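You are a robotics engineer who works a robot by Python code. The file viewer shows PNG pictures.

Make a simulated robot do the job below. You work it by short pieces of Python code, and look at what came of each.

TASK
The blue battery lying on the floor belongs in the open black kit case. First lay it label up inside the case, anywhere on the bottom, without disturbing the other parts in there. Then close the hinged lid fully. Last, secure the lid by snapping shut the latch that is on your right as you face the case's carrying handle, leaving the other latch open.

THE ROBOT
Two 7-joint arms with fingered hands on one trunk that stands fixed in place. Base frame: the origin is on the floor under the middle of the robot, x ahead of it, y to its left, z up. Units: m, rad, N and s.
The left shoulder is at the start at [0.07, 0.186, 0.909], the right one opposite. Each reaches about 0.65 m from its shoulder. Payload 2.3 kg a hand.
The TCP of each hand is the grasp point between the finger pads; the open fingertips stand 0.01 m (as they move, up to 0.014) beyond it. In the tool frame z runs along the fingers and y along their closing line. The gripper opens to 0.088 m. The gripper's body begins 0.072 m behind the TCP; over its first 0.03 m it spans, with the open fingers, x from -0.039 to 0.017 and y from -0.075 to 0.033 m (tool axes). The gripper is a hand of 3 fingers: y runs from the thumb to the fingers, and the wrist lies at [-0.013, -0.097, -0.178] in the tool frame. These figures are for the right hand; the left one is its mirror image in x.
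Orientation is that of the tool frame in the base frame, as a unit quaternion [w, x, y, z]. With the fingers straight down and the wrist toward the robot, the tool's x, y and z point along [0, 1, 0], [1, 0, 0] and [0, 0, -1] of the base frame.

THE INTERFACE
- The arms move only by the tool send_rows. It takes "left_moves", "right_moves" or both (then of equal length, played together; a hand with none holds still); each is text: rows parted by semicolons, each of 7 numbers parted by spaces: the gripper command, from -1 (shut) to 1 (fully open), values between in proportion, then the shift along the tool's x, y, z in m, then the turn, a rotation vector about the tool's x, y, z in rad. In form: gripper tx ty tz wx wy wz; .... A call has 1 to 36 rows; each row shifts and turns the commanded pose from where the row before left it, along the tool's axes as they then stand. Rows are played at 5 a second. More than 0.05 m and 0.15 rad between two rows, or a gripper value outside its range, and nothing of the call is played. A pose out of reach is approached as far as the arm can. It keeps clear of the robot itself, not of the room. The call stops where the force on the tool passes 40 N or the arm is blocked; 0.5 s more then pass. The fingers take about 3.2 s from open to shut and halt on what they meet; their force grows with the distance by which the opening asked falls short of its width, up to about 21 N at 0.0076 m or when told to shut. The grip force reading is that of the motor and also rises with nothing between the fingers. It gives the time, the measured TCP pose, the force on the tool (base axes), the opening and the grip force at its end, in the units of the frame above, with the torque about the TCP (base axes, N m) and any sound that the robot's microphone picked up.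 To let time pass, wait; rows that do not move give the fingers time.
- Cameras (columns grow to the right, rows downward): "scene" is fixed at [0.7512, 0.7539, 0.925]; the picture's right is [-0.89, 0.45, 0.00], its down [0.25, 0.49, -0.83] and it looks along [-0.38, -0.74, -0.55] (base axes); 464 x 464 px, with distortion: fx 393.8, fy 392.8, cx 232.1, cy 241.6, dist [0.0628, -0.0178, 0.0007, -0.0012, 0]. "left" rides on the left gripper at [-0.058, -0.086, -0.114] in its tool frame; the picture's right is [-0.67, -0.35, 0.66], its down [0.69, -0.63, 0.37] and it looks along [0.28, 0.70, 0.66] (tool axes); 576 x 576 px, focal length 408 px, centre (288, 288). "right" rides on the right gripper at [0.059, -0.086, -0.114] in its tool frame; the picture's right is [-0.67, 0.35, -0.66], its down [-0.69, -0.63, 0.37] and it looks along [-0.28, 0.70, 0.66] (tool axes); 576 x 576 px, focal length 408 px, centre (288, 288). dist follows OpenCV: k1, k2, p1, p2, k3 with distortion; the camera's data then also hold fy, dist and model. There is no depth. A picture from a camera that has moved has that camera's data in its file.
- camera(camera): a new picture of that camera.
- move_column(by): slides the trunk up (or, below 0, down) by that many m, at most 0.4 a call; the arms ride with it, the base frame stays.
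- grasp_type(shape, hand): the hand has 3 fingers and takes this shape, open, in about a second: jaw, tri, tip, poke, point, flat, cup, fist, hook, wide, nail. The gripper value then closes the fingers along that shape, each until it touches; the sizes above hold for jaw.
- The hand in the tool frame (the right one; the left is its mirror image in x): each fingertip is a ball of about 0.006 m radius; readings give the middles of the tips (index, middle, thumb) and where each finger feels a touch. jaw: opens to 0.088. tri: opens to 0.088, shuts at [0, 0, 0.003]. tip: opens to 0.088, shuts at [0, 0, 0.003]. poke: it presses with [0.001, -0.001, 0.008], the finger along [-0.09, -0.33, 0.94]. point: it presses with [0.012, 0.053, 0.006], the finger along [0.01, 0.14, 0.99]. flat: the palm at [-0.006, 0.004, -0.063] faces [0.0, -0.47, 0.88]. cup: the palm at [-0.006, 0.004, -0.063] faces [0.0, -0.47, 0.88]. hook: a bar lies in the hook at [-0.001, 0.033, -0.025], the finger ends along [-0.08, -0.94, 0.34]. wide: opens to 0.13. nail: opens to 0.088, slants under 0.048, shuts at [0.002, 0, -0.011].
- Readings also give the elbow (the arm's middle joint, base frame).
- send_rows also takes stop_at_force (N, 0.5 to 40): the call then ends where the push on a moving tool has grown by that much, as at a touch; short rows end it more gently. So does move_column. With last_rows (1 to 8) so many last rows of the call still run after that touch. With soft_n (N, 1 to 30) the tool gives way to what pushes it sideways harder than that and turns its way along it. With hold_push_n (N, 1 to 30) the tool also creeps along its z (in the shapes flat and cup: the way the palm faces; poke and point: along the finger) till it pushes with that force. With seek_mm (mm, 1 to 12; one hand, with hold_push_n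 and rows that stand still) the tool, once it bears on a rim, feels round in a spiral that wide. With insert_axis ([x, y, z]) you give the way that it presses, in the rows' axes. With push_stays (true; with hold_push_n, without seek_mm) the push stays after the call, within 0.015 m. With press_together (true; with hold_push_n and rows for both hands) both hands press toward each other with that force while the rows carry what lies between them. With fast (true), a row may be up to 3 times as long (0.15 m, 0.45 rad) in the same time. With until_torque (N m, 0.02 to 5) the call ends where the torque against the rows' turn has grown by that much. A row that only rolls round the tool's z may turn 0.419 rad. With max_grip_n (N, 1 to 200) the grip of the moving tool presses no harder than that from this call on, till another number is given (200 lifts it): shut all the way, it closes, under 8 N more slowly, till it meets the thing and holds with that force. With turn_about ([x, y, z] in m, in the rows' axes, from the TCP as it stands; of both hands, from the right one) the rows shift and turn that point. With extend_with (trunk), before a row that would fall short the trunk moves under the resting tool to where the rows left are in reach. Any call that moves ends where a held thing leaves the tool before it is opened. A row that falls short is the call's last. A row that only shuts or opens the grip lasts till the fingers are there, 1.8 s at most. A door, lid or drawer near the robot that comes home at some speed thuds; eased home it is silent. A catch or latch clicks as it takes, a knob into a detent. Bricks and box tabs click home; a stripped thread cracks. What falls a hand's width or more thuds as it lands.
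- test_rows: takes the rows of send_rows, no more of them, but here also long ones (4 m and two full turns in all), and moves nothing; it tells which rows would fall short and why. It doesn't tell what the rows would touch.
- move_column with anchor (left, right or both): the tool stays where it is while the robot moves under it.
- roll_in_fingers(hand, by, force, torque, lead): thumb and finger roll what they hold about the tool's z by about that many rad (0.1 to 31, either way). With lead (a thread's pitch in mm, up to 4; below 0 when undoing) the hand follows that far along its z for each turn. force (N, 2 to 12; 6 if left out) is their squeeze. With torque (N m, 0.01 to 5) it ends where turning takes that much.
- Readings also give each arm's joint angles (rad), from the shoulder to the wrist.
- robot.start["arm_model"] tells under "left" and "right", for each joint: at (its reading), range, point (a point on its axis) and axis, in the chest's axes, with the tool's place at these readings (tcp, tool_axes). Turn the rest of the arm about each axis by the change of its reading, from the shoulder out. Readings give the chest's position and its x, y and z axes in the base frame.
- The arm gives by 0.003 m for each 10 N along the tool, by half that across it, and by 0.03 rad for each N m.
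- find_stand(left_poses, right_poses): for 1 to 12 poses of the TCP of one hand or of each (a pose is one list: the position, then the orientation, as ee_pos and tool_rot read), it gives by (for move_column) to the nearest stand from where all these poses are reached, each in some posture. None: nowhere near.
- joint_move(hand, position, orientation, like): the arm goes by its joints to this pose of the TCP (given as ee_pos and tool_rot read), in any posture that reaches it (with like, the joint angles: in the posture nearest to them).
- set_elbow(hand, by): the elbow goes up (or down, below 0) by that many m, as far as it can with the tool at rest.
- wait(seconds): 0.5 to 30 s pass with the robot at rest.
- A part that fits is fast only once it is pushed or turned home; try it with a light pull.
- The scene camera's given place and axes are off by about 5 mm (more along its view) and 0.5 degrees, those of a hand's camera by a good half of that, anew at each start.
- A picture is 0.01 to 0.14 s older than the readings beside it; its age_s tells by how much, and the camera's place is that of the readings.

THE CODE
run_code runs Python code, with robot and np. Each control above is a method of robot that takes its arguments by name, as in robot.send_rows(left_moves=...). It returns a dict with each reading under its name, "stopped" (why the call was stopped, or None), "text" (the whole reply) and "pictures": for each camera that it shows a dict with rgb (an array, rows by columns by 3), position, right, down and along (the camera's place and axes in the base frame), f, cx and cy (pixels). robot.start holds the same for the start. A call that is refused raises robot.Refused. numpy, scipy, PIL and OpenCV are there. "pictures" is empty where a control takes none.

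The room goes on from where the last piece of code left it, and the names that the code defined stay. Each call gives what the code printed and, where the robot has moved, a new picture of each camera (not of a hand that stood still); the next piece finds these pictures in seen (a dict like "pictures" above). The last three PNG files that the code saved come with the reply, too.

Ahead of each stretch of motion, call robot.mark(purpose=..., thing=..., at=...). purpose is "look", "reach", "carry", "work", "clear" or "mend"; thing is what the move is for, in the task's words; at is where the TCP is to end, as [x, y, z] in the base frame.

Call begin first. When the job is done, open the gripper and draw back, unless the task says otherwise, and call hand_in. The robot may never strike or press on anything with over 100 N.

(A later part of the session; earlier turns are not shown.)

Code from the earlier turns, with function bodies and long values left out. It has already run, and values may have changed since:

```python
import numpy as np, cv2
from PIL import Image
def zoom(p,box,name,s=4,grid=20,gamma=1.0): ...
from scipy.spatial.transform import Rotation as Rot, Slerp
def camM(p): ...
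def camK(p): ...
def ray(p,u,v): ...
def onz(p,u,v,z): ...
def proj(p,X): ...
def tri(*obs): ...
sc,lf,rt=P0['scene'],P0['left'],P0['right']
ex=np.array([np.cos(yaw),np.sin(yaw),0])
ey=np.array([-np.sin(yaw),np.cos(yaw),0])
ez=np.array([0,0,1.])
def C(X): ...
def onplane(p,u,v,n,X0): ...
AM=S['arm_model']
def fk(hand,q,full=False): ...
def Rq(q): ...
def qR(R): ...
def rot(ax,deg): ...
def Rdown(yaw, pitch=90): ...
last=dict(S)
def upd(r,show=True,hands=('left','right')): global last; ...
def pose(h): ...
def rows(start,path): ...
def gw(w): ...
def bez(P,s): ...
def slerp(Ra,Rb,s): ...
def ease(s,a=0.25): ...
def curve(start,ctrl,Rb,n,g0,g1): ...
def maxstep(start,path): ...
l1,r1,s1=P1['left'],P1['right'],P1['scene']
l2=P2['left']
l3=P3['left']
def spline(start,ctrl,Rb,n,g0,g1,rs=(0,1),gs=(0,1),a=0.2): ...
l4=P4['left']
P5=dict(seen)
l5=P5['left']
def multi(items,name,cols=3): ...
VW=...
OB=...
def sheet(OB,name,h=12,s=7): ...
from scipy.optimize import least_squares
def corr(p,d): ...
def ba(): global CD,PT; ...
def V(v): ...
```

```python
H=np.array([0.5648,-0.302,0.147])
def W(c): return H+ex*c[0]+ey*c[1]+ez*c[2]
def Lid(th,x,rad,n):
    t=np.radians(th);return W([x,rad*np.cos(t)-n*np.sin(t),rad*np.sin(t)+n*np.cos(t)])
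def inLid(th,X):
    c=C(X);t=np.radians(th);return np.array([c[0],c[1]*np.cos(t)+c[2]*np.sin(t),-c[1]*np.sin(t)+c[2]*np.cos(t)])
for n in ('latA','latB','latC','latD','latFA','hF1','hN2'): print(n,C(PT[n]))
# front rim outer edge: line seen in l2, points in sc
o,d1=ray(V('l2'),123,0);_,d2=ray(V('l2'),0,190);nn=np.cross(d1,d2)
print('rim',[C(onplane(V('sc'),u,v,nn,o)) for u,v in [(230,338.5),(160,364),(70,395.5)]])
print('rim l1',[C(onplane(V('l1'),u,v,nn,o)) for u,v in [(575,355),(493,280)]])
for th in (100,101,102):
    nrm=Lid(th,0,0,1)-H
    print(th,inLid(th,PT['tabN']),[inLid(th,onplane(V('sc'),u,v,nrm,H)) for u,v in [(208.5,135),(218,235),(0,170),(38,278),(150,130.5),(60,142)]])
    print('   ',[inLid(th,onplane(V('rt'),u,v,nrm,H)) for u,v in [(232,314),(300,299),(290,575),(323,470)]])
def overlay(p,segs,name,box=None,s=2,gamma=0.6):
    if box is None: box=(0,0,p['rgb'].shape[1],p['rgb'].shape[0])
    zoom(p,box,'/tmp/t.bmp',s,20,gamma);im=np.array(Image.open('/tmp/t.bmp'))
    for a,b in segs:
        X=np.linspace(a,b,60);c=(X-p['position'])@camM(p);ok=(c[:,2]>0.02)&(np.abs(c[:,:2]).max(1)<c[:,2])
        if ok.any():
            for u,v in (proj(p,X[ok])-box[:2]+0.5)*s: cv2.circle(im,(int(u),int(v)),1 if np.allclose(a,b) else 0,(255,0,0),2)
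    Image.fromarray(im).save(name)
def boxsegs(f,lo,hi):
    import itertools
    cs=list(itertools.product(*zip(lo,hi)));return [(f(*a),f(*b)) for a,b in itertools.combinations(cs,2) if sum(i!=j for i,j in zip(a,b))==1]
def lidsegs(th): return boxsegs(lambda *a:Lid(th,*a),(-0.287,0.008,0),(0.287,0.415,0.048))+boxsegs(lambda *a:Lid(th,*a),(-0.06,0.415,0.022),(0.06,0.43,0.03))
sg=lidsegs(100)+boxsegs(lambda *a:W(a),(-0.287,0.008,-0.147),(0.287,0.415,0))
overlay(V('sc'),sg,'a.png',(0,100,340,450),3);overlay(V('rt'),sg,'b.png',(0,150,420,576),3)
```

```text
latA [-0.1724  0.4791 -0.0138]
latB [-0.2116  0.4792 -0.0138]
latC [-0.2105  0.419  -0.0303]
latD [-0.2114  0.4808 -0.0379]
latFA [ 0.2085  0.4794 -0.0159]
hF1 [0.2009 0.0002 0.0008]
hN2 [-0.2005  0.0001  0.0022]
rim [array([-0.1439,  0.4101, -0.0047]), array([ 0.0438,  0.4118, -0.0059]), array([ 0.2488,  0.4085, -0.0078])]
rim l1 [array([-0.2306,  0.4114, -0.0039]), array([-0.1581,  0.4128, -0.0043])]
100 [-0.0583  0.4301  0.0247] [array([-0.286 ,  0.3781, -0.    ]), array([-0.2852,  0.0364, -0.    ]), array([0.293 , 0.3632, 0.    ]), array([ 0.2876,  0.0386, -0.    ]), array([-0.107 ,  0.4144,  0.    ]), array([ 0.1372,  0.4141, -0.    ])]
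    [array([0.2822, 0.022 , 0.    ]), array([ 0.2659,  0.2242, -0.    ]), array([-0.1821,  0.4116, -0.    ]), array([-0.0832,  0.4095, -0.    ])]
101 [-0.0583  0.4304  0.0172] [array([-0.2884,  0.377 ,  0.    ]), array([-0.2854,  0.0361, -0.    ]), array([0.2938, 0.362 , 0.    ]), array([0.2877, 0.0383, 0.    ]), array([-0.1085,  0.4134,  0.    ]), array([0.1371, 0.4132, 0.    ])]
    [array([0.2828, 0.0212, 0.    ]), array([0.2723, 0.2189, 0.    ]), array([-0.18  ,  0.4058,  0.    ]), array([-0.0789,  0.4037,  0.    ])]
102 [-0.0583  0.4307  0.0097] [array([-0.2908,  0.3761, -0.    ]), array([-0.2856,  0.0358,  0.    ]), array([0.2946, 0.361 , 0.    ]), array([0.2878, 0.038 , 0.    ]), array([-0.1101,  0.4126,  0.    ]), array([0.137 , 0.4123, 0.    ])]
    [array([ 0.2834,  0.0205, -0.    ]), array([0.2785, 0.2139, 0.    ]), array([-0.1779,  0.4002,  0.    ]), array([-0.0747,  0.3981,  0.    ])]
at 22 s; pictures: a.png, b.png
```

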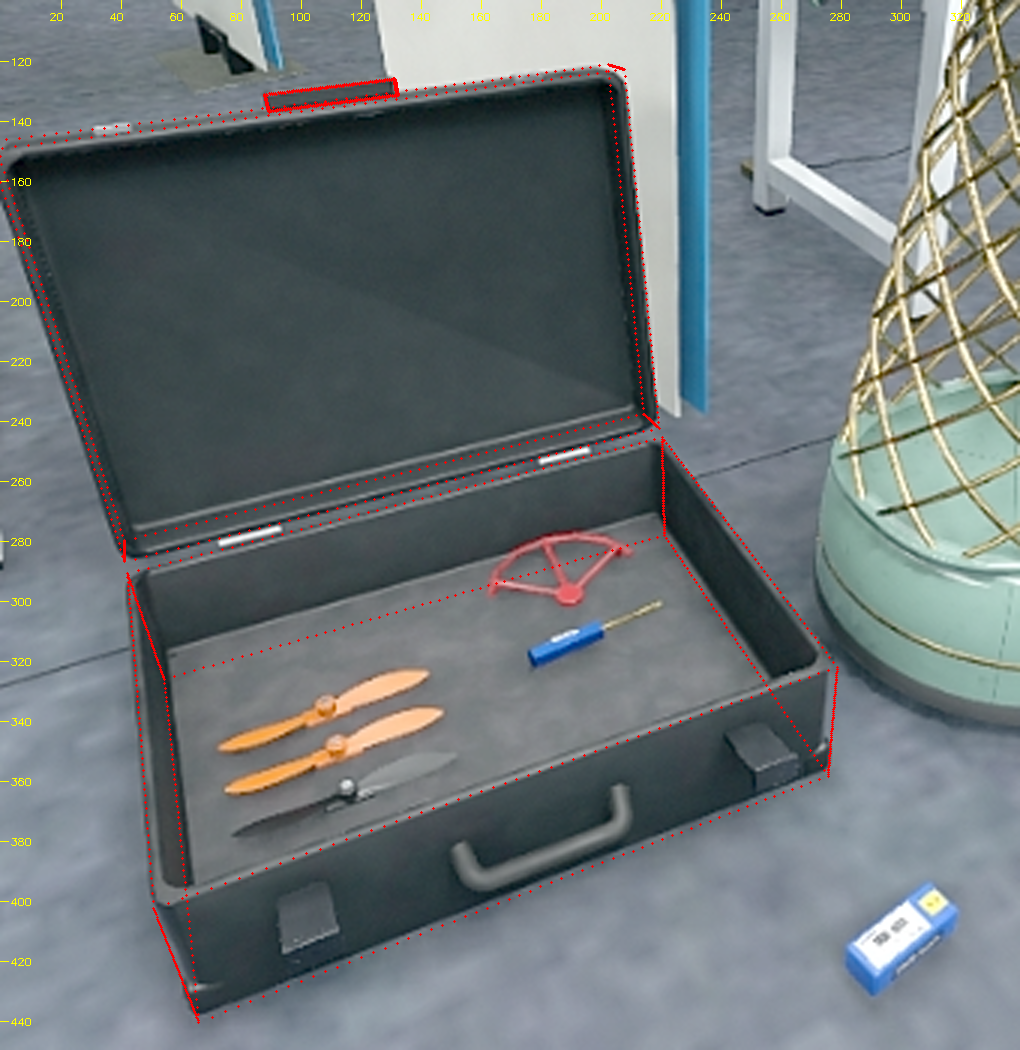

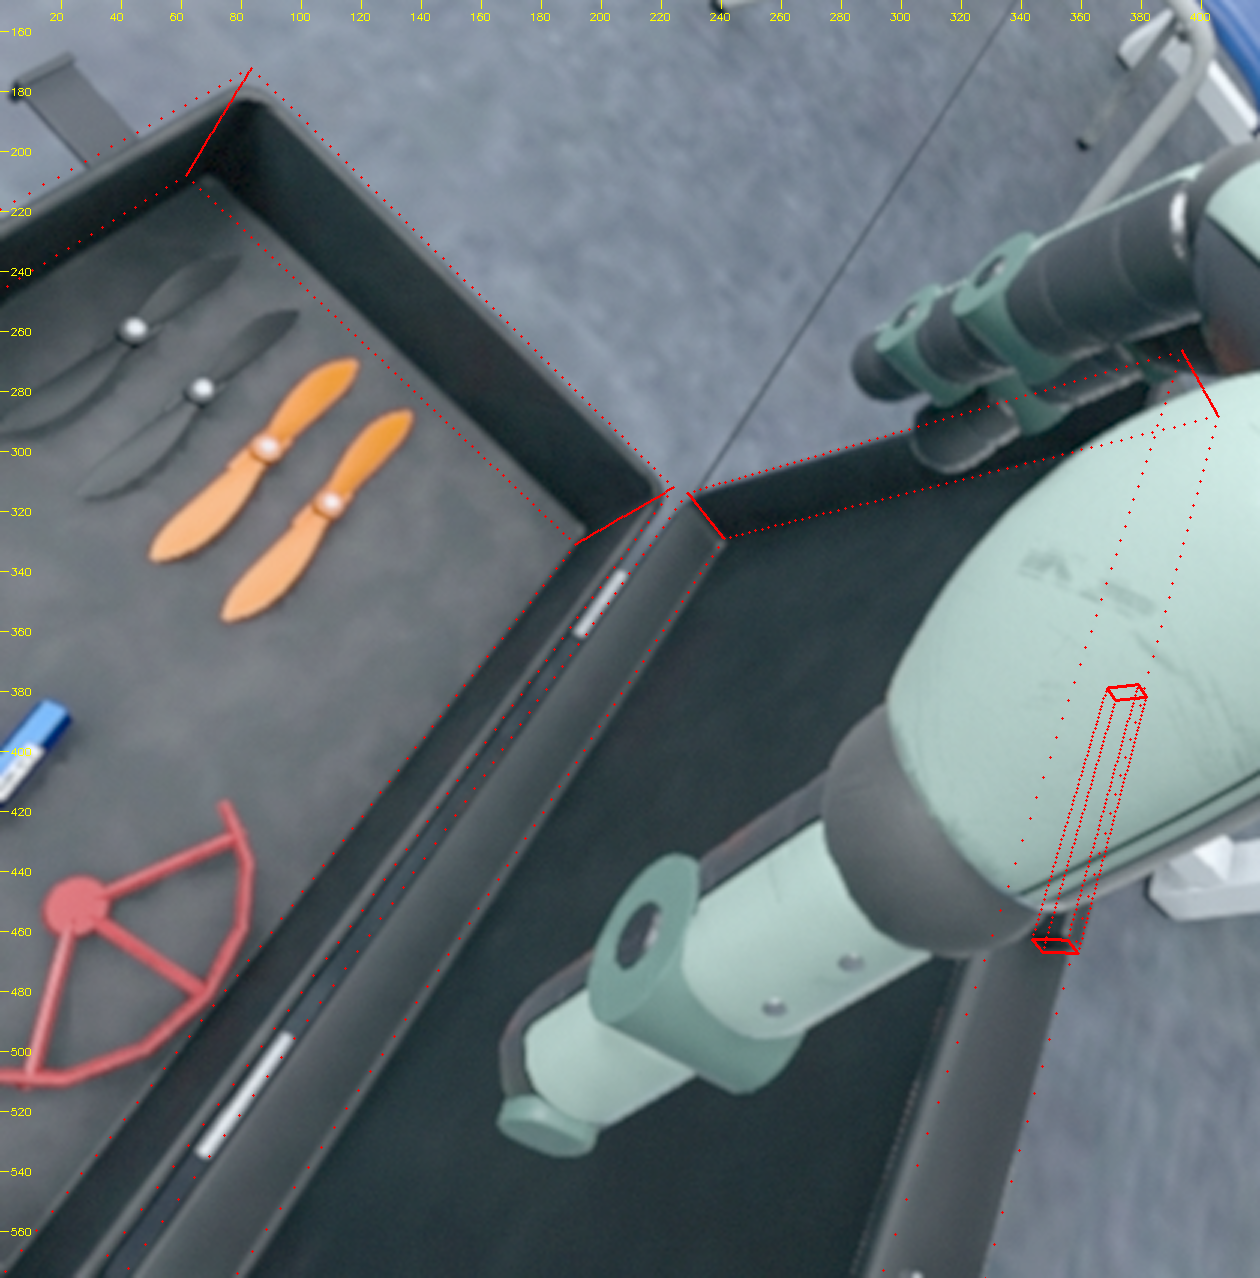

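```python
H=np.array([0.5648,-0.302,0.146])
def lidsegs(th): return boxsegs(lambda *a:Lid(th,*a),(-0.285,0.008,0),(0.285,0.412,0.046))+boxsegs(lambda *a:Lid(th,*a),(-0.06,0.412,0.022),(0.06,0.429,0.03))
def Rright(ph,tilt=15):
    rad=Lid(ph,0,1,0)-H;nr=Lid(ph,0,0,1)-H;t=np.radians(tilt)
    z=-rad*np.cos(t)+ex*np.sin(t);y=-nr;return np.array([np.cross(y,z),y,z]).T
def Rleft(yaw,pitch,roll,k=0): return rot(ex,k)@Rdown(yaw,pitch)@rot([0,0,1],roll)
THB=np.array([0,-0.0496,0.001])
def tcp(tip,R,off=THB): return np.array(tip)-R@off
def parts(h,p,R):
    m=1 if h=='right' else -1
    f=lambda v:p+R@(np.array(v)*[m,1,1])
    return dict(wrist=f([-0.013,-0.097,-0.178]),cam=f([0.059,-0.086,-0.114]),thumb=f(THB),idx=f([0.005,0.049,0.002]),mid=f([-0.009,0.05,0.003]),knuck=f([0,0.035,-0.07]))
def sh(h): return np.array(last['chest position'])+[0.067,0.186 if h=='left' else -0.186,0]
def rep(h,p,R):
    d=parts(h,p,R);print(h,'reach %.3f'%np.linalg.norm(d['wrist']-sh(h)),{k:v.round(3).tolist() for k,v in d.items()})
for roll in (-80,80):
    R=Rleft(-52,22,roll);rep('left',tcp(Lid(0,-0.035,0.42,0.008),R),R)
RLw=Rleft(-74,22,-80,27)
rep('left',tcp(Lid(50,-0.035,0.42,0.008),RLw),RLw)
pLw=tcp(Lid(50,-0.035,0.465,0.0),RLw);rep('left',pLw,RLw)
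RR=Rright(68)
rep('right',tcp(Lid(100,-0.238,0.434,0.068),RR),RR)
rep('right',tcp(Lid(50,-0.238,0.40,0.06),Rright(60)),Rright(60))
stL=pose('left');stR=pose('right')
n=24
pathL=spline(stL,[stL[0]+[0,0,0.08],stL[0]+[0,0.005,0.17],[0.52,0.03,0.38],pLw],RLw,n,gw(0.055),1,rs=(0.2,1),gs=(0.15,0.6))
pR=[tcp(Lid(100,-0.238,r_,n_),RR) for r_,n_ in [(0.44,-0.06),(0.442,0.02),(0.432,0.066)]]
pathR=spline(stR,[stR[0]+[-0.005,-0.03,0.12]]+pR,RR,n,1,1,rs=(0.05,0.8))
print(maxstep(stL,pathL),maxstep(stR,pathR))
for (g,p,R),(g2,p2,R2) in zip(pathR,pathL):
    d=parts('right',p,R);e=parts('left',p2,R2)
    print(inLid(100,d['thumb']),inLid(100,d['mid']),inLid(100,d['cam']),d['wrist'],'%.3f %.3f'%(np.linalg.norm(d['wrist']-sh('right')),np.linalg.norm(e['wrist']-sh('left'))),'%.3f'%min(np.linalg.norm(a-b) for a in d.values() for b in e.values()))
print(robot.test_rows(left_moves=rows(stL,pathL),right_moves=rows(stR,pathR))['text'])
```

```text
left reach 0.425 {'wrist': [0.404, 0.229, 0.202], 'cam': [0.456, 0.159, 0.245], 'thumb': [0.546, 0.119, 0.154], 'idx': [0.627, 0.171, 0.174], 'mid': [0.628, 0.176, 0.161], 'knuck': [0.574, 0.218, 0.194]}
left reach 0.485 {'wrist': [0.483, 0.279, 0.225], 'cam': [0.486, 0.238, 0.137], 'thumb': [0.546, 0.119, 0.154], 'idx': [0.472, 0.054, 0.165], 'mid': [0.477, 0.05, 0.178], 'knuck': [0.443, 0.115, 0.194]}
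left reach 0.413 {'wrist': [0.448, 0.08, 0.584], 'cam': [0.47, -0.015, 0.585], 'thumb': [0.54, -0.037, 0.473], 'idx': [0.635, -0.031, 0.5], 'mid': [0.637, -0.02, 0.491], 'knuck': [0.602, 0.017, 0.547]}
left reach 0.417 {'wrist': [0.449, 0.115, 0.613], 'cam': [0.471, 0.02, 0.614], 'thumb': [0.541, -0.002, 0.502], 'idx': [0.636, 0.004, 0.53], 'mid': [0.638, 0.015, 0.52], 'knuck': [0.604, 0.052, 0.576]}
right reach 0.424 {'wrist': [0.289, -0.412, 0.743], 'cam': [0.235, -0.43, 0.664], 'thumb': [0.322, -0.435, 0.562], 'idx': [0.32, -0.344, 0.523], 'mid': [0.334, -0.343, 0.525], 'knuck': [0.307, -0.33, 0.593]}
right reach 0.349 {'wrist': [0.303, -0.034, 0.667], 'cam': [0.249, -0.062, 0.592], 'thumb': [0.335, -0.082, 0.491], 'idx': [0.334, 0.003, 0.44], 'mid': [0.348, 0.004, 0.442], 'knuck': [0.321, 0.026, 0.508]}
(24, np.float64(0.0256), np.float64(0.093)) (24, np.float64(0.0202), np.float64(0.134))
[-0.247   0.1409 -0.1687] [-0.1471  0.1396 -0.1633] [-0.2853  0.2443 -0.2454] [ 0.2765 -0.1639  0.4932] 0.212 0.403 0.219
[-0.2472  0.1472 -0.1683] [-0.1474  0.1458 -0.1628] [-0.2855  0.2506 -0.2449] [ 0.2762 -0.1655  0.4993] 0.212 0.399 0.219
[-0.2477  0.1577 -0.1673] [-0.1478  0.1563 -0.1619] [-0.286  0.261 -0.244] [ 0.2757 -0.1682  0.5094] 0.214 0.392 0.218
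[-0.2484  0.1724 -0.1652] [-0.1484  0.1708 -0.1611] [-0.2874  0.2756 -0.2418] [ 0.2752 -0.1727  0.5237] 0.217 0.383 0.216
[-0.2493  0.1919 -0.1598] [-0.1493  0.1888 -0.1619] [-0.2916  0.294  -0.236 ] [ 0.2755 -0.1806  0.5424] 0.223 0.372 0.213
[-0.2498  0.2134 -0.1512] [-0.1509  0.2073 -0.1647] [-0.2982  0.3139 -0.226 ] [ 0.2773 -0.191   0.5629] 0.233 0.363 0.210
[-0.2498  0.2352 -0.1419] [-0.1535  0.2254 -0.1672] [-0.3044  0.3341 -0.2145] [ 0.2795 -0.2018  0.5834] 0.245 0.356 0.208
[-0.2494  0.2569 -0.1323] [-0.1573  0.2432 -0.1688] [-0.31    0.3545 -0.2018] [ 0.2819 -0.2124  0.6038] 0.259 0.350 0.209
[-0.2486  0.2785 -0.1225] [-0.1621  0.2605 -0.1694] [-0.3148  0.3752 -0.1881] [ 0.2842 -0.223   0.6239] 0.274 0.345 0.216
[-0.2475  0.3    -0.1124] [-0.168   0.2774 -0.1688] [-0.3187  0.3961 -0.1734] [ 0.2865 -0.2336  0.6436] 0.289 0.341 0.227
[-0.2461  0.3211 -0.1019] [-0.1749  0.2939 -0.1666] [-0.3218  0.4169 -0.1578] [ 0.2886 -0.2443  0.6628] 0.305 0.340 0.237
[-0.2446  0.3418 -0.0911] [-0.1826  0.3099 -0.1629] [-0.3241  0.4377 -0.1413] [ 0.2905 -0.2551  0.6813] 0.322 0.341 0.243
[-0.2428  0.3618 -0.0798] [-0.1911  0.3252 -0.1572] [-0.3254  0.4581 -0.1239] [ 0.2921 -0.2662  0.6989] 0.337 0.344 0.251
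[-0.2409  0.3809 -0.0678] [-0.2002  0.3396 -0.1494] [-0.3257  0.4779 -0.1055] [ 0.2935 -0.2779  0.7154] 0.353 0.347 0.261
[-0.2387  0.3986 -0.0549] [-0.2095  0.3529 -0.139 ] [-0.3249  0.4967 -0.086 ] [ 0.2946 -0.2902  0.7302] 0.368 0.352 0.275
[-0.2362  0.4142 -0.0406] [-0.2184  0.3646 -0.1256] [-0.323   0.5136 -0.0653] [ 0.2956 -0.3038  0.7426] 0.382 0.358 0.288
[-0.2353  0.4263 -0.0244] [-0.2245  0.3744 -0.1092] [-0.3221  0.5266 -0.0452] [ 0.295  -0.32    0.7513] 0.393 0.364 0.305
[-0.2364  0.4338 -0.0059] [-0.2272  0.3813 -0.0905] [-0.3231  0.5343 -0.0258] [ 0.293  -0.3391  0.7554] 0.402 0.372 0.322
[-0.2374  0.4371  0.014 ] [-0.2282  0.3846 -0.0707] [-0.3242  0.5376 -0.0059] [ 0.2912 -0.3591  0.7552] 0.409 0.381 0.341
[-0.2379  0.437   0.0328] [-0.2286  0.3846 -0.0519] [-0.3246  0.5376  0.0129] [ 0.2901 -0.3776  0.7519] 0.414 0.390 0.356
[-0.238   0.4354  0.0474] [-0.2288  0.383  -0.0373] [-0.3247  0.536   0.0275] [ 0.2894 -0.3917  0.7478] 0.417 0.400 0.368
[-0.238   0.4337  0.0578] [-0.2288  0.3812 -0.0269] [-0.3248  0.5342  0.0379] [ 0.289  -0.4016  0.7442] 0.420 0.409 0.378
[-0.238   0.4324  0.0639] [-0.2288  0.38   -0.0207] [-0.3248  0.533   0.044 ] [ 0.2888 -0.4075  0.742 ] 0.421 0.415 0.384
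[-0.238  0.432  0.066] [-0.2288  0.3796 -0.0187] [-0.3248  0.5325  0.0461] [ 0.2887 -0.4094  0.7412] 0.422 0.417 0.386
right hand would fall short: row 11, 12, 13, 14, 15, 16, 17, 18, 21, 23 (row 11: joint 7 at its end (1 is at the shoulder); short by 0.018 m and 0.122 rad; another posture of the arm reaches the last pose; with extend_with the robot looks for a place from which the rows are in reach)
left fingertips at the last pose, as now bent (base frame): [[0.605, 0.0, 0.52], [0.606, 0.011, 0.511], [0.564, -0.001, 0.506]]
right fingertips at the last pose, as now bent (base frame): [[0.32, -0.341, 0.521], [0.333, -0.34, 0.523], [0.321, -0.432, 0.56]]
at 22 s; pictures: scene
```

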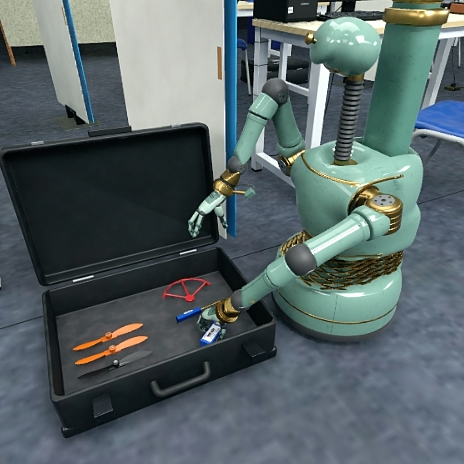

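```python
def chest(): return np.array(last['chest position']),np.array(last['chest axes']).T
def ik(h,p,R,q0,w=0.002,qn=None):
    c,A=chest();p=A.T@(np.array(p)-c);R=A.T@R;lo,hi=np.array(AM[h]['range']).T
    qn=q0 if qn is None else qn
    def f(q):
        T,B=fk(h,q);return np.r_[(T-p)*5,Rot.from_matrix(B.T@R).as_rotvec(),w*(q-qn)]
    s=least_squares(f,np.clip(q0,lo+1e-3,hi-1e-3),bounds=(lo,hi),max_nfev=60)
    return s.x,np.linalg.norm(s.fun[:6]),c+A@fk(h,s.x,True)[2][3]
rng=np.random.default_rng(0)
for nm,(p,R) in {'open':(pR[-1],RR),'hand':(tcp(Lid(50,-0.238,0.40,0.06),Rright(60)),Rright(60)),'mid':pathR[10][1:]}.items():
    print(nm);lo,hi=np.array(AM['right']['range']).T;out=[]
    for i in range(25):
        q,e,el=ik('right',p,R,rng.uniform(lo,hi))
        if e<0.003: out.append((q,el))
    for q,el in sorted(out,key=lambda a:(a[0][5]>0,a[0][2])): print('  ',q.round(2),el.round(3))
q=np.array(last['right_joint angles'])
for g,p,R in pathR:
    q,e,el=ik('right',p,R,q);print(q.round(2),round(e,4),el.round(3))
```

```text
open
   [-0.28  2.32 -2.54  0.83 -0.77 -2.01 -1.75] [ 0.132 -0.346  0.612]
   [ 2.77  0.26 -0.91  0.83  0.52 -1.93 -2.42] [ 0.162 -0.262  0.655]
   [ 2.92  0.45 -0.37  0.83  0.01 -1.86 -2.15] [ 0.134 -0.294  0.651]
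   [ 2.87  0.82  0.61  0.83 -0.77 -2.01 -1.75] [ 0.132 -0.346  0.612]
   [ 2.87  0.82  0.61  0.83 -0.77 -2.01 -1.75] [ 0.132 -0.346  0.612]
   [ 2.87  0.82  0.61  0.83 -0.77 -2.01 -1.75] [ 0.132 -0.346  0.612]
   [ 2.65  0.19 -1.19  0.82 -2.37  2.01  0.6 ] [ 0.18  -0.252  0.649]
   [ 2.65  0.19 -1.19  0.82 -2.37  2.01  0.6 ] [ 0.18  -0.252  0.649]
   [ 2.65  0.19 -1.19  0.82 -2.37  2.01  0.6 ] [ 0.18  -0.252  0.649]
   [ 2.65  0.19 -1.18  0.82 -2.37  2.01  0.6 ] [ 0.18  -0.252  0.649]
   [ 2.85  0.34 -0.65  0.82 -2.86  1.88  0.84] [ 0.147 -0.276  0.655]
   [2.95 0.67 0.15 0.82 2.7  1.91 1.23] [ 0.126 -0.326  0.632]
   [2.89 0.8  0.53 0.82 2.42 1.99 1.37] [ 0.131 -0.343  0.615]
   [2.86 0.82 0.61 0.82 2.37 2.01 1.39] [ 0.132 -0.346  0.612]
   [2.86 0.82 0.61 0.83 2.37 2.01 1.39] [ 0.132 -0.346  0.612]
hand
   [ 2.69  0.17  1.03  1.53 -0.58 -1.29 -0.66] [ 0.179 -0.206  0.659]
   [ 2.09  0.25  1.85  1.53 -1.25 -1.8  -0.28] [ 0.263 -0.222  0.577]
   [2.71 0.16 1.01 1.53 2.58 1.28 2.46] [ 0.177 -0.204  0.661]
   [2.7  0.16 1.01 1.53 2.57 1.28 2.47] [ 0.177 -0.205  0.66 ]
   [2.69 0.17 1.04 1.53 2.55 1.29 2.49] [ 0.18  -0.207  0.659]
   [2.56 0.23 1.22 1.53 2.38 1.39 2.61] [ 0.201 -0.218  0.644]
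   [2.49 0.25 1.32 1.53 2.29 1.44 2.66] [ 0.212 -0.223  0.635]
   [2.29 0.28 1.58 1.53 2.09 1.61 2.78] [ 0.239 -0.227  0.608]
mid
   [-0.32  2.18 -2.24  1.83 -0.99 -1.33 -0.18] [ 0.128 -0.364  0.592]
   [-0.68  2.09 -1.76  1.83 -1.16 -1.53 -0.07] [ 0.156 -0.374  0.56 ]
   [ 2.97 -0.4  -0.68  1.82  0.94 -1.28 -1.74] [ 0.124 -0.111  0.668]
   [ 2.97  0.88  0.68  1.83 -0.88 -1.22 -0.26] [ 0.114 -0.353  0.61 ]
   [ 2.8   0.97  0.93  1.83 -1.   -1.34 -0.17] [ 0.13  -0.365  0.59 ]
   [ 2.4   1.06  1.47  1.83 -1.19 -1.56 -0.06] [ 0.16  -0.374  0.554]
   [ 2.32  1.06  1.57  1.83 -1.22 -1.6  -0.04] [ 0.166 -0.375  0.548]
   [ 1.72  0.91  2.39  1.83 -1.48 -1.98  0.04] [ 0.218 -0.357  0.497]
   [-0.31  2.19 -2.25  1.83  2.16  1.32  2.96] [ 0.127 -0.363  0.593]
   [-0.43  2.14 -2.09  1.83  2.09  1.39  3.  ] [ 0.137 -0.369  0.581]
   [ 2.97 -0.4  -0.68  1.82 -2.21  1.28  1.4 ] [ 0.124 -0.111  0.668]
   [ 2.97 -0.4  -0.68  1.82 -2.21  1.28  1.4 ] [ 0.124 -0.111  0.668]
   [2.97 0.88 0.68 1.83 2.27 1.22 2.88] [ 0.114 -0.353  0.61 ]
   [2.72 1.   1.05 1.83 2.09 1.39 3.  ] [ 0.137 -0.369  0.581]
   [2.72 1.   1.05 1.83 2.09 1.39 3.  ] [ 0.137 -0.369  0.581]
   [2.72 1.   1.05 1.83 2.09 1.39 3.  ] [ 0.137 -0.369  0.581]
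   [2.72 1.   1.05 1.83 2.09 1.39 3.  ] [ 0.137 -0.369  0.581]
   [2.72 1.   1.05 1.83 2.09 1.39 3.  ] [ 0.137 -0.369  0.581]
   [2.72 1.   1.05 1.83 2.09 1.39 3.  ] [ 0.137 -0.369  0.581]
[ 2.84 -0.07  0.09  2.35  0.21  0.16 -0.11] 0.0 [ 0.158 -0.17   0.669]
[ 2.87 -0.06  0.08  2.35  0.21  0.13 -0.11] 0.0 [ 0.153 -0.17   0.672]
[ 2.91 -0.06  0.07  2.34  0.21  0.08 -0.12] 0.0 [ 0.143 -0.172  0.675]
[ 2.97 -0.05  0.05  2.33  0.22  0.   -0.17] 0.0015 [ 0.131 -0.175  0.679]
[ 2.97  0.41  0.28  2.29 -1.43 -0.46  1.23] 0.0001 [ 0.128 -0.273  0.663]
[ 2.97  0.62  0.39  2.24 -1.33 -0.67  0.92] 0.0 [ 0.123 -0.313  0.643]
[ 2.97  0.75  0.48  2.18 -1.23 -0.81  0.65] 0.0 [ 0.12  -0.334  0.627]
[ 2.97  0.82  0.55  2.1  -1.13 -0.92  0.4 ] 0.0 [ 0.117 -0.345  0.618]
[ 2.96  0.86  0.62  2.02 -1.05 -1.03  0.17] 0.0 [ 0.116 -0.352  0.611]
[ 2.95  0.89  0.68  1.93 -0.97 -1.14 -0.04] 0.0 [ 0.116 -0.355  0.608]
[ 2.94  0.9   0.73  1.83 -0.9  -1.25 -0.24] 0.0 [ 0.117 -0.356  0.606]
[ 2.92  0.9   0.78  1.73 -0.85 -1.36 -0.43] 0.0 [ 0.119 -0.355  0.606]
[ 2.91  0.89  0.82  1.62 -0.8  -1.47 -0.61] 0.0 [ 0.121 -0.353  0.608]
[ 2.89  0.87  0.85  1.5  -0.77 -1.59 -0.79] 0.0 [ 0.124 -0.351  0.61 ]
[ 2.87  0.85  0.88  1.39 -0.75 -1.7  -0.97] 0.0 [ 0.127 -0.347  0.612]
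[ 2.85  0.83  0.91  1.27 -0.75 -1.82 -1.15] 0.0 [ 0.131 -0.344  0.614]
[ 2.84  0.82  0.91  1.16 -0.77 -1.91 -1.29] 0.0 [ 0.133 -0.342  0.615]
[ 2.83  0.83  0.91  1.07 -0.8  -1.97 -1.38] 0.0 [ 0.134 -0.343  0.614]
[ 2.83  0.83  0.87  1.   -0.82 -2.01 -1.47] 0.0 [ 0.134 -0.344  0.613]
[ 2.86  0.82  0.75  0.93 -0.79 -2.01 -1.58] 0.0 [ 0.131 -0.344  0.614]
[ 2.87  0.82  0.68  0.89 -0.78 -2.01 -1.66] 0.0 [ 0.131 -0.344  0.614]
[ 2.87  0.82  0.64  0.85 -0.77 -2.01 -1.71] 0.0 [ 0.132 -0.345  0.613]
[ 2.87  0.82  0.61  0.83 -0.77 -2.01 -1.74] 0.0 [ 0.132 -0.346  0.612]
[ 2.87  0.82  0.61  0.83 -0.77 -2.01 -1.75] 0.0 [ 0.132 -0.346  0.612]
at 22 s; pictures: none, as the robot has not moved
```

```python
def Rright(ph,tilt):
    rad=Lid(ph,0,1,0)-H;nr=Lid(ph,0,0,1)-H;t=np.radians(tilt)
    z=-rad*np.cos(t)+ex*np.sin(t);y=nr;return np.array([np.cross(y,z),y,z]).T
FNG=np.array([-0.002,0.05,0.002]);XR=-0.19
def balls(h,p,R,el):
    d=parts(h,p,R);m=1 if h=='right' else -1;f=lambda v:p+R@(np.array(v)*[m,1,1]);B=[]
    for a,b,r_ in [(sh(h),el,0.042),(el,d['wrist'],0.036),(d['wrist'],f([-0.013,-0.03,-0.09]),0.036),(f([-0.013,-0.03,-0.09]),f([0,0.04,-0.06]),0.022),(f([0,0.04,-0.06]),d['idx'],0.012),(f([0,0.04,-0.06]),d['mid'],0.012),(f([0,-0.04,-0.09]),d['thumb'],0.011),(d['cam'],d['cam'],0.022)]:
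        B+=[np.r_[x,r_] for x in np.linspace(a,b,10)]
    return np.array(B)
def gap(A,B): return (np.linalg.norm(A[:,None,:3]-B[None,:,:3],axis=2)-A[:,None,3]-B[None,:,3]).min()
def lidgap(A,th):
    c=np.array([inLid(th,a[:3]) for a in A]);d=np.maximum(np.maximum(np.array([-0.285,0.008,0])-c,c-[0.285,0.412,0.046]),0)
    return (np.linalg.norm(d,axis=1)-A[:,3]).min()
RR=Rright(88,30)
RLw=Rleft(-74,22,-80,15);pLw=tcp(Lid(50,-0.035,0.465,-0.005),RLw)
n=24
pathL=spline(stL,[stL[0]+[0,0,0.08],stL[0]+[0,0.005,0.17],[0.52,0.03,0.38],pLw],RLw,n,gw(0.055),1,rs=(0.2,1),gs=(0.15,0.6))
pR=[tcp(Lid(100,XR,r_,n_),RR,FNG) for r_,n_ in [(0.45,-0.06),(0.45,0.02),(0.436,0.068)]]
pathR=spline(stR,[stR[0]+[0.04,-0.04,0.10]]+pR,RR,n,1,1,rs=(0.05,0.8))
print(maxstep(stL,pathL),maxstep(stR,pathR))
def sim(pathL,pathR,ths,qL=None,qR=None,step=1):
    qL=np.array(last['left_joint angles']) if qL is None else qL;qR=np.array(last['right_joint angles']) if qR is None else qR
    for i,((g2,p2,R2),(g,p,R),th) in enumerate(zip(pathL,pathR,ths)):
        qL,eL,elL=ik('left',p2,R2,qL);qR,eR,elR=ik('right',p,R,qR)
        A=balls('left',p2,R2,elL);B=balls('right',p,R,elR)
        if i%step==0: print(i,'L',qL.round(2),'%.3f'%eL,'R',qR.round(2),'%.3f'%eR,elR.round(2),'gap %.3f lidL %.3f lidR %.3f'%(gap(A,B),lidgap(A,th),lidgap(B,th)))
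    return qL,qR
qL_,qR_=sim(pathL,pathR,[100]*n)
def cage(th):
    s=(100-th)/50;R=Rright(88-8*s,30+8*s)
    return (1,Lid(th,XR,0.394-0.022*s,0.021-0.004*s),R)
ths=np.linspace(100,50,8);arc=[cage(t) for t in ths]
sim([pathL[-1]]*8,arc,ths,qL_,qR_)
for t,a in zip(ths,arc):
    d=parts('right',*a[1:]);print(round(t),inLid(t,d['thumb']),inLid(t,d['idx']),inLid(t,d['mid']))
print(robot.test_rows(left_moves=rows(stL,pathL+[pathL[-1]]*8),right_moves=rows(stR,pathR+arc))['text'])
```

```text
(24, np.float64(0.0253), np.float64(0.104)) (24, np.float64(0.0211), np.float64(0.136))
0 L [ 1.39  0.06  0.65  1.06 -0.61 -0.04 -0.63] 0.000 R [ 2.84 -0.06  0.09  2.35  0.21  0.16 -0.11] 0.000 [ 0.16 -0.17  0.67] gap 0.189 lidL 0.247 lidR 0.136
1 L [ 1.43  0.06  0.62  1.11 -0.59 -0.03 -0.61] 0.000 R [ 2.86 -0.06  0.08  2.33  0.21  0.13 -0.11] 0.000 [ 0.16 -0.17  0.67] gap 0.190 lidL 0.246 lidR 0.135
2 L [ 1.5   0.06  0.59  1.18 -0.57 -0.01 -0.59] 0.000 R [ 2.88 -0.05  0.06  2.31  0.2   0.07 -0.12] 0.000 [ 0.15 -0.17  0.67] gap 0.190 lidL 0.245 lidR 0.133
3 L [ 1.58  0.06  0.56  1.26 -0.54  0.   -0.56] 0.000 R [ 2.92 -0.05  0.03  2.28  0.2   0.   -0.12] 0.000 [ 0.14 -0.17  0.68] gap 0.189 lidL 0.245 lidR 0.130
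4 L [ 1.69  0.06  0.54  1.35 -0.52  0.   -0.54] 0.000 R [ 2.97 -0.24 -0.09  2.25  1.29 -0.2  -1.09] 0.000 [ 0.13 -0.14  0.67] gap 0.191 lidL 0.248 lidR 0.127
5 L [ 1.78  0.07  0.54  1.42 -0.5  -0.02 -0.52] 0.000 R [ 2.97 -0.4  -0.23  2.21  1.31 -0.37 -0.96] 0.026 [ 0.13 -0.1   0.66] gap 0.196 lidL 0.247 lidR 0.124
6 L [ 1.87  0.1   0.55  1.48 -0.48 -0.05 -0.5 ] 0.000 R [ 2.97 -0.4  -0.27  2.15  1.12 -0.38 -0.67] 0.072 [ 0.13 -0.1   0.66] gap 0.203 lidL 0.249 lidR 0.118
7 L [ 1.93  0.15  0.58  1.52 -0.46 -0.07 -0.48] 0.000 R [ 2.97 -0.4  -0.31  2.07  0.9  -0.42 -0.35] 0.114 [ 0.13 -0.1   0.66] gap 0.205 lidL 0.256 lidR 0.108
8 L [ 1.98  0.22  0.61  1.56 -0.44 -0.08 -0.46] 0.000 R [ 2.97 -0.4  -0.35  1.98  0.68 -0.48 -0.02] 0.150 [ 0.13 -0.1   0.67] gap 0.209 lidL 0.265 lidR 0.098
9 L [ 2.02  0.28  0.64  1.58 -0.4  -0.09 -0.43] 0.000 R [ 2.97 -0.4  -0.38  1.89  0.49 -0.57  0.27] 0.178 [ 0.13 -0.11  0.67] gap 0.214 lidL 0.275 lidR 0.088
10 L [ 2.05  0.34  0.66  1.58 -0.37 -0.1  -0.4 ] 0.000 R [ 2.97 -0.4  -0.4   1.79  0.33 -0.67  0.53] 0.197 [ 0.13 -0.11  0.67] gap 0.220 lidL 0.286 lidR 0.079
11 L [ 2.08  0.38  0.69  1.58 -0.33 -0.12 -0.36] 0.000 R [ 2.97 -0.4  -0.43  1.7   0.22 -0.78  0.74] 0.206 [ 0.13 -0.11  0.67] gap 0.228 lidL 0.296 lidR 0.069
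12 L [ 2.11  0.41  0.71  1.56 -0.29 -0.13 -0.32] 0.000 R [ 2.97 -0.4  -0.45  1.61  0.13 -0.89  0.91] 0.204 [ 0.13 -0.11  0.67] gap 0.236 lidL 0.306 lidR 0.059
13 L [ 2.13  0.43  0.72  1.54 -0.24 -0.13 -0.27] 0.000 R [ 2.97 -0.4  -0.48  1.54  0.07 -0.99  1.06] 0.192 [ 0.13 -0.11  0.67] gap 0.245 lidL 0.316 lidR 0.050
14 L [ 2.16  0.43  0.73  1.51 -0.2  -0.13 -0.22] 0.000 R [ 2.97 -0.4  -0.52  1.48  0.02 -1.07  1.19] 0.171 [ 0.13 -0.11  0.67] gap 0.256 lidL 0.325 lidR 0.039
15 L [ 2.19  0.43  0.73  1.48 -0.15 -0.13 -0.16] 0.000 R [ 2.97 -0.4  -0.56  1.44 -0.01 -1.12  1.29] 0.139 [ 0.13 -0.11  0.67] gap 0.266 lidL 0.334 lidR 0.027
16 L [ 2.21  0.41  0.72  1.44 -0.09 -0.12 -0.09] 0.000 R [ 2.97 -0.4  -0.63  1.43  0.01 -1.13  1.3 ] 0.105 [ 0.12 -0.11  0.67] gap 0.267 lidL 0.342 lidR 0.015
17 L [ 2.24  0.38  0.71  1.4  -0.03 -0.12 -0.02] 0.000 R [ 2.97 -0.4  -0.71  1.46  0.06 -1.08  1.23] 0.070 [ 0.12 -0.11  0.67] gap 0.267 lidL 0.350 lidR 0.012
18 L [ 2.27  0.34  0.68  1.34  0.03 -0.11  0.06] 0.000 R [ 2.97 -0.4  -0.78  1.52  0.11 -1.    1.15] 0.034 [ 0.12 -0.11  0.67] gap 0.268 lidL 0.350 lidR 0.016
19 L [ 2.3   0.29  0.65  1.28  0.08 -0.12  0.14] 0.000 R [ 2.97 -0.4  -0.82  1.58  0.14 -0.92  1.09] 0.000 [ 0.12 -0.11  0.67] gap 0.269 lidL 0.348 lidR 0.015
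20 L [ 2.31  0.24  0.63  1.2   0.12 -0.16  0.19] 0.000 R [ 2.96 -0.36 -0.84  1.59  0.13 -0.88  1.07] 0.000 [ 0.12 -0.12  0.67] gap 0.273 lidL 0.348 lidR 0.013
21 L [ 2.31  0.2   0.61  1.12  0.13 -0.21  0.22] 0.000 R [ 2.95 -0.33 -0.84  1.6   0.12 -0.85  1.06] 0.000 [ 0.13 -0.13  0.67] gap 0.275 lidL 0.348 lidR 0.014
22 L [ 2.3   0.18  0.6   1.07  0.14 -0.24  0.24] 0.000 R [ 2.95 -0.31 -0.85  1.61  0.12 -0.83  1.05] 0.000 [ 0.13 -0.13  0.67] gap 0.276 lidL 0.348 lidR 0.017
23 L [ 2.3   0.17  0.6   1.05  0.14 -0.26  0.25] 0.000 R [ 2.95 -0.31 -0.85  1.61  0.12 -0.82  1.05] 0.000 [ 0.13 -0.13  0.67] gap 0.276 lidL 0.348 lidR 0.018
0 L [ 2.3   0.17  0.6   1.05  0.14 -0.26  0.25] 0.000 R [ 2.94 -0.34 -0.82  1.78  0.14 -0.67  1.06] 0.000 [ 0.13 -0.13  0.67] gap 0.270 lidL 0.348 lidR 0.006
1 L [ 2.3   0.17  0.6   1.05  0.14 -0.26  0.25] 0.000 R [ 2.97 -0.4  -0.69  1.72  0.04 -0.81  1.25] 0.090 [ 0.12 -0.11  0.67] gap 0.257 lidL 0.309 lidR 0.006
2 L [ 2.3   0.17  0.6   1.05  0.14 -0.26  0.25] 0.000 R [ 2.97 -0.4  -0.47  1.59 -0.15 -1.    1.54] 0.195 [ 0.13 -0.11  0.67] gap 0.220 lidL 0.265 lidR 0.006
3 L [ 2.3   0.17  0.6   1.05  0.14 -0.26  0.25] 0.000 R [ 2.97 -0.4  -0.17  1.51 -0.38 -1.18  1.88] 0.248 [ 0.13 -0.1   0.66] gap 0.174 lidL 0.216 lidR 0.002
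4 L [ 2.3   0.17  0.6   1.05  0.14 -0.26  0.25] 0.000 R [ 2.97  0.23  0.75  1.89 -1.2  -1.62  2.72] 0.000 [ 0.12 -0.22  0.68] gap 0.131 lidL 0.165 lidR -0.004
5 L [ 2.3   0.17  0.6   1.05  0.14 -0.26  0.25] 0.000 R [ 2.9   0.06  0.82  1.85 -1.14 -1.61  2.85] 0.000 [ 0.14 -0.18  0.68] gap 0.096 lidL 0.114 lidR -0.008
6 L [ 2.3   0.17  0.6   1.05  0.14 -0.26  0.25] 0.000 R [ 2.83 -0.11  0.87  1.78 -1.09 -1.6   2.97] 0.000 [ 0.15 -0.14  0.67] gap 0.075 lidL 0.068 lidR -0.012
7 L [ 2.3   0.17  0.6   1.05  0.14 -0.26  0.25] 0.000 R [ 2.83 -0.35  0.82  1.68 -0.96 -1.5   3.  ] 0.000 [ 0.15 -0.09  0.65] gap 0.071 lidL 0.042 lidR -0.016
100 [-0.1895  0.3828 -0.0273] [-0.1847  0.4049  0.0688] [-0.1963  0.3975  0.0714]
93 [-0.1895  0.3848 -0.0288] [-0.1847  0.3968  0.0691] [-0.1962  0.3889  0.0709]
86 [-0.1895  0.3869 -0.0297] [-0.1847  0.3887  0.0689] [-0.196   0.3804  0.0699]
79 [-0.1894  0.3889 -0.0301] [-0.1847  0.3805  0.0681] [-0.1959  0.3719  0.0682]
71 [-0.1894  0.3909 -0.03  ] [-0.1847  0.3724  0.0669] [-0.1957  0.3636  0.066 ]
64 [-0.1894  0.3928 -0.0293] [-0.1848  0.3644  0.0651] [-0.1956  0.3555  0.0633]
57 [-0.1894  0.3946 -0.0281] [-0.1848  0.3565  0.0629] [-0.1954  0.3477  0.0601]
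50 [-0.1894  0.3961 -0.0263] [-0.1848  0.3488  0.0602] [-0.1952  0.3402  0.0563]
right hand would fall short: row 6, 32 (row 6: joint 1 at its end (1 is at the shoulder); short by 0.023 m and 0.122 rad; another posture of the arm reaches the last pose; with extend_with the robot looks for a place from which the rows are in reach)
left fingertips at the last pose, as now bent (base frame): [[0.605, 0.008, 0.515], [0.606, 0.016, 0.505], [0.564, 0.004, 0.502]]
right fingertips at the last pose, as now bent (base frame): [[0.386, -0.116, 0.452], [0.376, -0.118, 0.443], [0.386, -0.019, 0.433]]
at 22 s; pictures: scene
```

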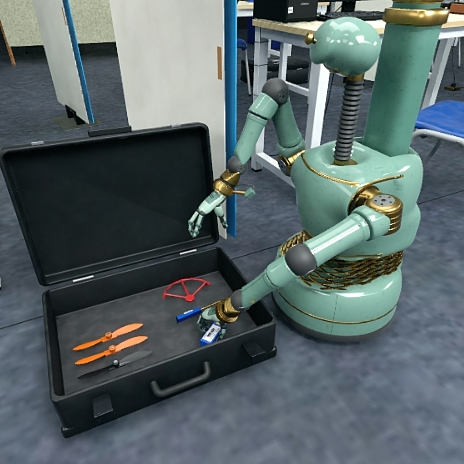

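```python
def Rright(ph,tilt,skew=0):
    rad=Lid(ph,0,1,0)-H;nr=Lid(ph,0,0,1)-H;t=np.radians(tilt)
    z=-rad*np.cos(t)+ex*np.sin(t);y=-nr;return np.array([np.cross(y,z),y,z]).T@rot([0,0,1],skew)
XR=-0.15
RR=Rright(58,32)
pR=[tcp(Lid(100,XR+dx,r_,n_),RR) for dx,r_,n_ in [(0.025,0.43,-0.07),(0.0,0.445,0.02),(0,0.432,0.071)]]
n=26
pathL=spline(stL,[stL[0]+[0,0,0.08],stL[0]+[0,0.005,0.17],[0.52,0.03,0.38],pLw],RLw,n,gw(0.055),1,rs=(0.2,1),gs=(0.15,0.6))
pathR=spline(stR,[stR[0]+[0.08,-0.01,0.07]]+pR,RR,n,1,1,rs=(0.15,0.9))
print(maxstep(stL,pathL),maxstep(stR,pathR))
qL_,qR_=sim(pathL,pathR,[100]*n)
def cage(th):
    s=(100-th)/50;R=Rright(58-6*s,32-10*min(1,2*s));w=0.088-0.03*min(1,1.5*s)
    rel=np.radians(th-(58-6*s));rad=0.401-0.006*s
    return (gw(w),tcp(Lid(th,XR,rad,0.046+(0.41-rad)*np.tan(rel)+0.007/np.cos(rel)),R,np.array([0,-w/2-0.006,0.002])),R)
ths=np.linspace(100,50,10);arc=[cage(t) for t in ths]
sim([pathL[-1]]*10,arc,ths,qL_,qR_)
print(robot.test_rows(left_moves=rows(stL,pathL+[pathL[-1]]*10),right_moves=rows(stR,pathR+arc))['text'])
rep('right',*pathR[-1][1:]);rep('right',*arc[0][1:]);rep('right',*arc[-1][1:])
```

```text
(26, np.float64(0.0234), np.float64(0.096)) (26, np.float64(0.0195), np.float64(0.137))
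0 L [ 1.39  0.06  0.65  1.06 -0.61 -0.04 -0.63] 0.000 R [ 2.83 -0.07  0.09  2.35  0.21  0.16 -0.11] 0.000 [ 0.16 -0.17  0.67] gap 0.188 lidL 0.247 lidR 0.137
1 L [ 1.42  0.06  0.63  1.1  -0.6  -0.03 -0.62] 0.000 R [ 2.84 -0.07  0.08  2.32  0.21  0.13 -0.11] 0.000 [ 0.16 -0.17  0.67] gap 0.187 lidL 0.246 lidR 0.137
2 L [ 1.48  0.06  0.6   1.16 -0.58 -0.02 -0.59] 0.000 R [ 2.84 -0.07  0.07  2.28  0.21  0.09 -0.11] 0.000 [ 0.16 -0.17  0.67] gap 0.184 lidL 0.246 lidR 0.137
3 L [ 1.56  0.06  0.57  1.23 -0.55 -0.   -0.57] 0.000 R [ 2.85 -0.07  0.06  2.23  0.21  0.02 -0.12] 0.000 [ 0.16 -0.17  0.67] gap 0.179 lidL 0.245 lidR 0.137
4 L [ 1.65  0.06  0.55  1.32 -0.53  0.   -0.55] 0.000 R [ 2.86 -0.07  0.03  2.16  0.2  -0.06 -0.12] 0.000 [ 0.15 -0.17  0.67] gap 0.175 lidL 0.246 lidR 0.136
5 L [ 1.74  0.07  0.54  1.39 -0.51 -0.01 -0.53] 0.000 R [ 2.87 -0.06  0.01  2.08  0.19 -0.15 -0.13] 0.000 [ 0.15 -0.17  0.67] gap 0.172 lidL 0.247 lidR 0.135
6 L [ 1.83  0.08  0.54  1.45 -0.49 -0.03 -0.51] 0.000 R [ 2.88 -0.04 -0.01  2.    0.15 -0.24 -0.17] 0.000 [ 0.15 -0.18  0.67] gap 0.170 lidL 0.248 lidR 0.133
7 L [ 1.9   0.11  0.56  1.49 -0.48 -0.06 -0.49] 0.000 R [ 2.89 -0.   -0.01  1.91  0.09 -0.34 -0.24] 0.000 [ 0.15 -0.19  0.67] gap 0.168 lidL 0.251 lidR 0.131
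8 L [ 1.95  0.17  0.58  1.53 -0.46 -0.07 -0.48] 0.000 R [ 2.89  0.05 -0.    1.83  0.03 -0.43 -0.35] 0.000 [ 0.15 -0.2   0.67] gap 0.169 lidL 0.258 lidR 0.128
9 L [ 1.99  0.23  0.61  1.56 -0.43 -0.08 -0.45] 0.000 R [ 2.9   0.1   0.02  1.74 -0.04 -0.53 -0.46] 0.000 [ 0.15 -0.21  0.67] gap 0.172 lidL 0.267 lidR 0.121
10 L [ 2.02  0.29  0.64  1.58 -0.4  -0.09 -0.42] 0.000 R [ 2.9   0.16  0.04  1.66 -0.09 -0.63 -0.58] 0.000 [ 0.14 -0.22  0.67] gap 0.179 lidL 0.277 lidR 0.109
11 L [ 2.05  0.34  0.67  1.58 -0.37 -0.1  -0.39] 0.000 R [ 2.9   0.21  0.06  1.58 -0.14 -0.74 -0.71] 0.000 [ 0.14 -0.23  0.67] gap 0.188 lidL 0.286 lidR 0.097
12 L [ 2.08  0.38  0.69  1.58 -0.33 -0.12 -0.36] 0.000 R [ 2.91  0.26  0.09  1.5  -0.18 -0.84 -0.84] 0.000 [ 0.14 -0.24  0.67] gap 0.201 lidL 0.296 lidR 0.084
13 L [ 2.1   0.41  0.71  1.56 -0.29 -0.13 -0.32] 0.000 R [ 2.9   0.3   0.12  1.42 -0.22 -0.94 -0.97] 0.000 [ 0.14 -0.25  0.67] gap 0.216 lidL 0.305 lidR 0.072
14 L [ 2.13  0.43  0.72  1.54 -0.25 -0.13 -0.28] 0.000 R [ 2.9   0.34  0.15  1.34 -0.25 -1.05 -1.12] 0.000 [ 0.14 -0.26  0.66] gap 0.234 lidL 0.314 lidR 0.059
15 L [ 2.15  0.43  0.73  1.52 -0.21 -0.13 -0.23] 0.000 R [ 2.9   0.38  0.18  1.26 -0.29 -1.15 -1.27] 0.000 [ 0.14 -0.27  0.66] gap 0.243 lidL 0.323 lidR 0.045
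16 L [ 2.18  0.43  0.73  1.49 -0.16 -0.13 -0.18] 0.000 R [ 2.89  0.42  0.2   1.18 -0.32 -1.24 -1.42] 0.000 [ 0.14 -0.28  0.66] gap 0.250 lidL 0.331 lidR 0.031
17 L [ 2.2   0.42  0.72  1.46 -0.11 -0.13 -0.12] 0.000 R [ 2.88  0.45  0.22  1.11 -0.35 -1.33 -1.58] 0.000 [ 0.14 -0.28  0.65] gap 0.260 lidL 0.339 lidR 0.016
18 L [ 2.23  0.4   0.72  1.42 -0.06 -0.12 -0.05] 0.000 R [ 2.87  0.49  0.24  1.04 -0.38 -1.41 -1.75] 0.000 [ 0.15 -0.29  0.65] gap 0.274 lidL 0.346 lidR 0.007
19 L [ 2.26  0.36  0.7   1.37 -0.01 -0.11  0.02] 0.000 R [ 2.87  0.53  0.24  0.99 -0.42 -1.47 -1.89] 0.000 [ 0.15 -0.3   0.65] gap 0.288 lidL 0.351 lidR 0.011
20 L [ 2.28  0.32  0.67  1.32  0.05 -0.11  0.09] 0.000 R [ 2.86  0.56  0.24  0.94 -0.44 -1.51 -1.99] 0.000 [ 0.15 -0.3   0.64] gap 0.288 lidL 0.349 lidR 0.014
21 L [ 2.3   0.27  0.65  1.26  0.1  -0.13  0.15] 0.000 R [ 2.85  0.59  0.22  0.9  -0.45 -1.53 -2.04] 0.000 [ 0.15 -0.31  0.64] gap 0.288 lidL 0.348 lidR 0.014
22 L [ 2.31  0.23  0.62  1.18  0.12 -0.17  0.2 ] 0.000 R [ 2.83  0.62  0.22  0.87 -0.46 -1.54 -2.07] 0.000 [ 0.15 -0.32  0.63] gap 0.288 lidL 0.348 lidR 0.004
23 L [ 2.31  0.2   0.61  1.11  0.13 -0.21  0.23] 0.000 R [ 2.82  0.63  0.21  0.85 -0.47 -1.55 -2.1 ] 0.000 [ 0.15 -0.32  0.63] gap 0.288 lidL 0.348 lidR -0.005
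24 L [ 2.3   0.18  0.6   1.06  0.14 -0.25  0.24] 0.000 R [ 2.82  0.64  0.21  0.84 -0.47 -1.55 -2.11] 0.000 [ 0.15 -0.32  0.63] gap 0.288 lidL 0.348 lidR -0.010
25 L [ 2.3   0.17  0.6   1.05  0.14 -0.26  0.25] 0.000 R [ 2.81  0.65  0.21  0.83 -0.47 -1.55 -2.12] 0.000 [ 0.15 -0.32  0.63] gap 0.288 lidL 0.348 lidR -0.012
0 L [ 2.3   0.17  0.6   1.05  0.14 -0.26  0.25] 0.000 R [ 2.92  0.69  0.16  1.12 -0.52 -1.37 -2.03] 0.000 [ 0.13 -0.33  0.63] gap 0.288 lidL 0.348 lidR -0.007
1 L [ 2.3   0.17  0.6   1.05  0.14 -0.26  0.25] 0.000 R [ 2.92  0.59  0.19  1.16 -0.48 -1.38 -1.91] 0.000 [ 0.13 -0.31  0.64] gap 0.288 lidL 0.318 lidR -0.005
2 L [ 2.3   0.17  0.6   1.05  0.14 -0.26  0.25] 0.000 R [ 2.9   0.49  0.23  1.19 -0.43 -1.39 -1.8 ] 0.000 [ 0.14 -0.29  0.65] gap 0.263 lidL 0.285 lidR -0.003
3 L [ 2.3   0.17  0.6   1.05  0.14 -0.26  0.25] 0.000 R [ 2.87  0.38  0.27  1.19 -0.39 -1.4  -1.7 ] 0.000 [ 0.15 -0.27  0.66] gap 0.229 lidL 0.249 lidR 0.000
4 L [ 2.3   0.17  0.6   1.05  0.14 -0.26  0.25] 0.000 R [ 2.84  0.28  0.31  1.17 -0.34 -1.41 -1.61] 0.000 [ 0.16 -0.24  0.66] gap 0.193 lidL 0.210 lidR 0.003
5 L [ 2.3   0.17  0.6   1.05  0.14 -0.26  0.25] 0.000 R [ 2.82  0.18  0.35  1.17 -0.3  -1.4  -1.52] 0.000 [ 0.16 -0.22  0.67] gap 0.159 lidL 0.170 lidR 0.006
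6 L [ 2.3   0.17  0.6   1.05  0.14 -0.26  0.25] 0.000 R [ 2.8   0.09  0.38  1.19 -0.26 -1.36 -1.44] 0.000 [ 0.17 -0.2   0.67] gap 0.130 lidL 0.131 lidR 0.008
7 L [ 2.3   0.17  0.6   1.05  0.14 -0.26  0.25] 0.000 R [ 2.77 -0.01  0.42  1.19 -0.23 -1.31 -1.36] 0.000 [ 0.17 -0.18  0.66] gap 0.101 lidL 0.093 lidR 0.008
8 L [ 2.3   0.17  0.6   1.05  0.14 -0.26  0.25] 0.000 R [ 2.73 -0.11  0.45  1.18 -0.21 -1.27 -1.29] 0.000 [ 0.18 -0.15  0.66] gap 0.072 lidL 0.060 lidR 0.009
9 L [ 2.3   0.17  0.6   1.05  0.14 -0.26  0.25] 0.000 R [ 2.69 -0.21  0.48  1.14 -0.19 -1.23 -1.22] 0.000 [ 0.18 -0.13  0.65] gap 0.050 lidL 0.042 lidR 0.009
every row is in reach
left fingertips at the last pose, as now bent (base frame): [[0.605, 0.008, 0.515], [0.606, 0.016, 0.504], [0.564, 0.004, 0.502]]
right fingertips at the last pose, as now bent (base frame): [[0.421, -0.017, 0.429], [0.434, -0.014, 0.432], [0.422, -0.093, 0.493]]
right reach 0.421 {'wrist': [0.327, -0.394, 0.719], 'cam': [0.299, -0.433, 0.635], 'thumb': [0.409, -0.441, 0.559], 'idx': [0.409, -0.359, 0.504], 'mid': [0.421, -0.355, 0.509], 'knuck': [0.376, -0.336, 0.565]}
right reach 0.397 {'wrist': [0.327, -0.38, 0.69], 'cam': [0.299, -0.419, 0.606], 'thumb': [0.409, -0.428, 0.53], 'idx': [0.409, -0.346, 0.475], 'mid': [0.421, -0.342, 0.48], 'knuck': [0.376, -0.323, 0.537]}
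right reach 0.395 {'wrist': [0.37, -0.024, 0.656], 'cam': [0.326, -0.067, 0.581], 'thumb': [0.422, -0.094, 0.492], 'idx': [0.421, -0.018, 0.429], 'mid': [0.434, -0.015, 0.432], 'knuck': [0.4, 0.015, 0.492]}
at 22 s; pictures: scene
```

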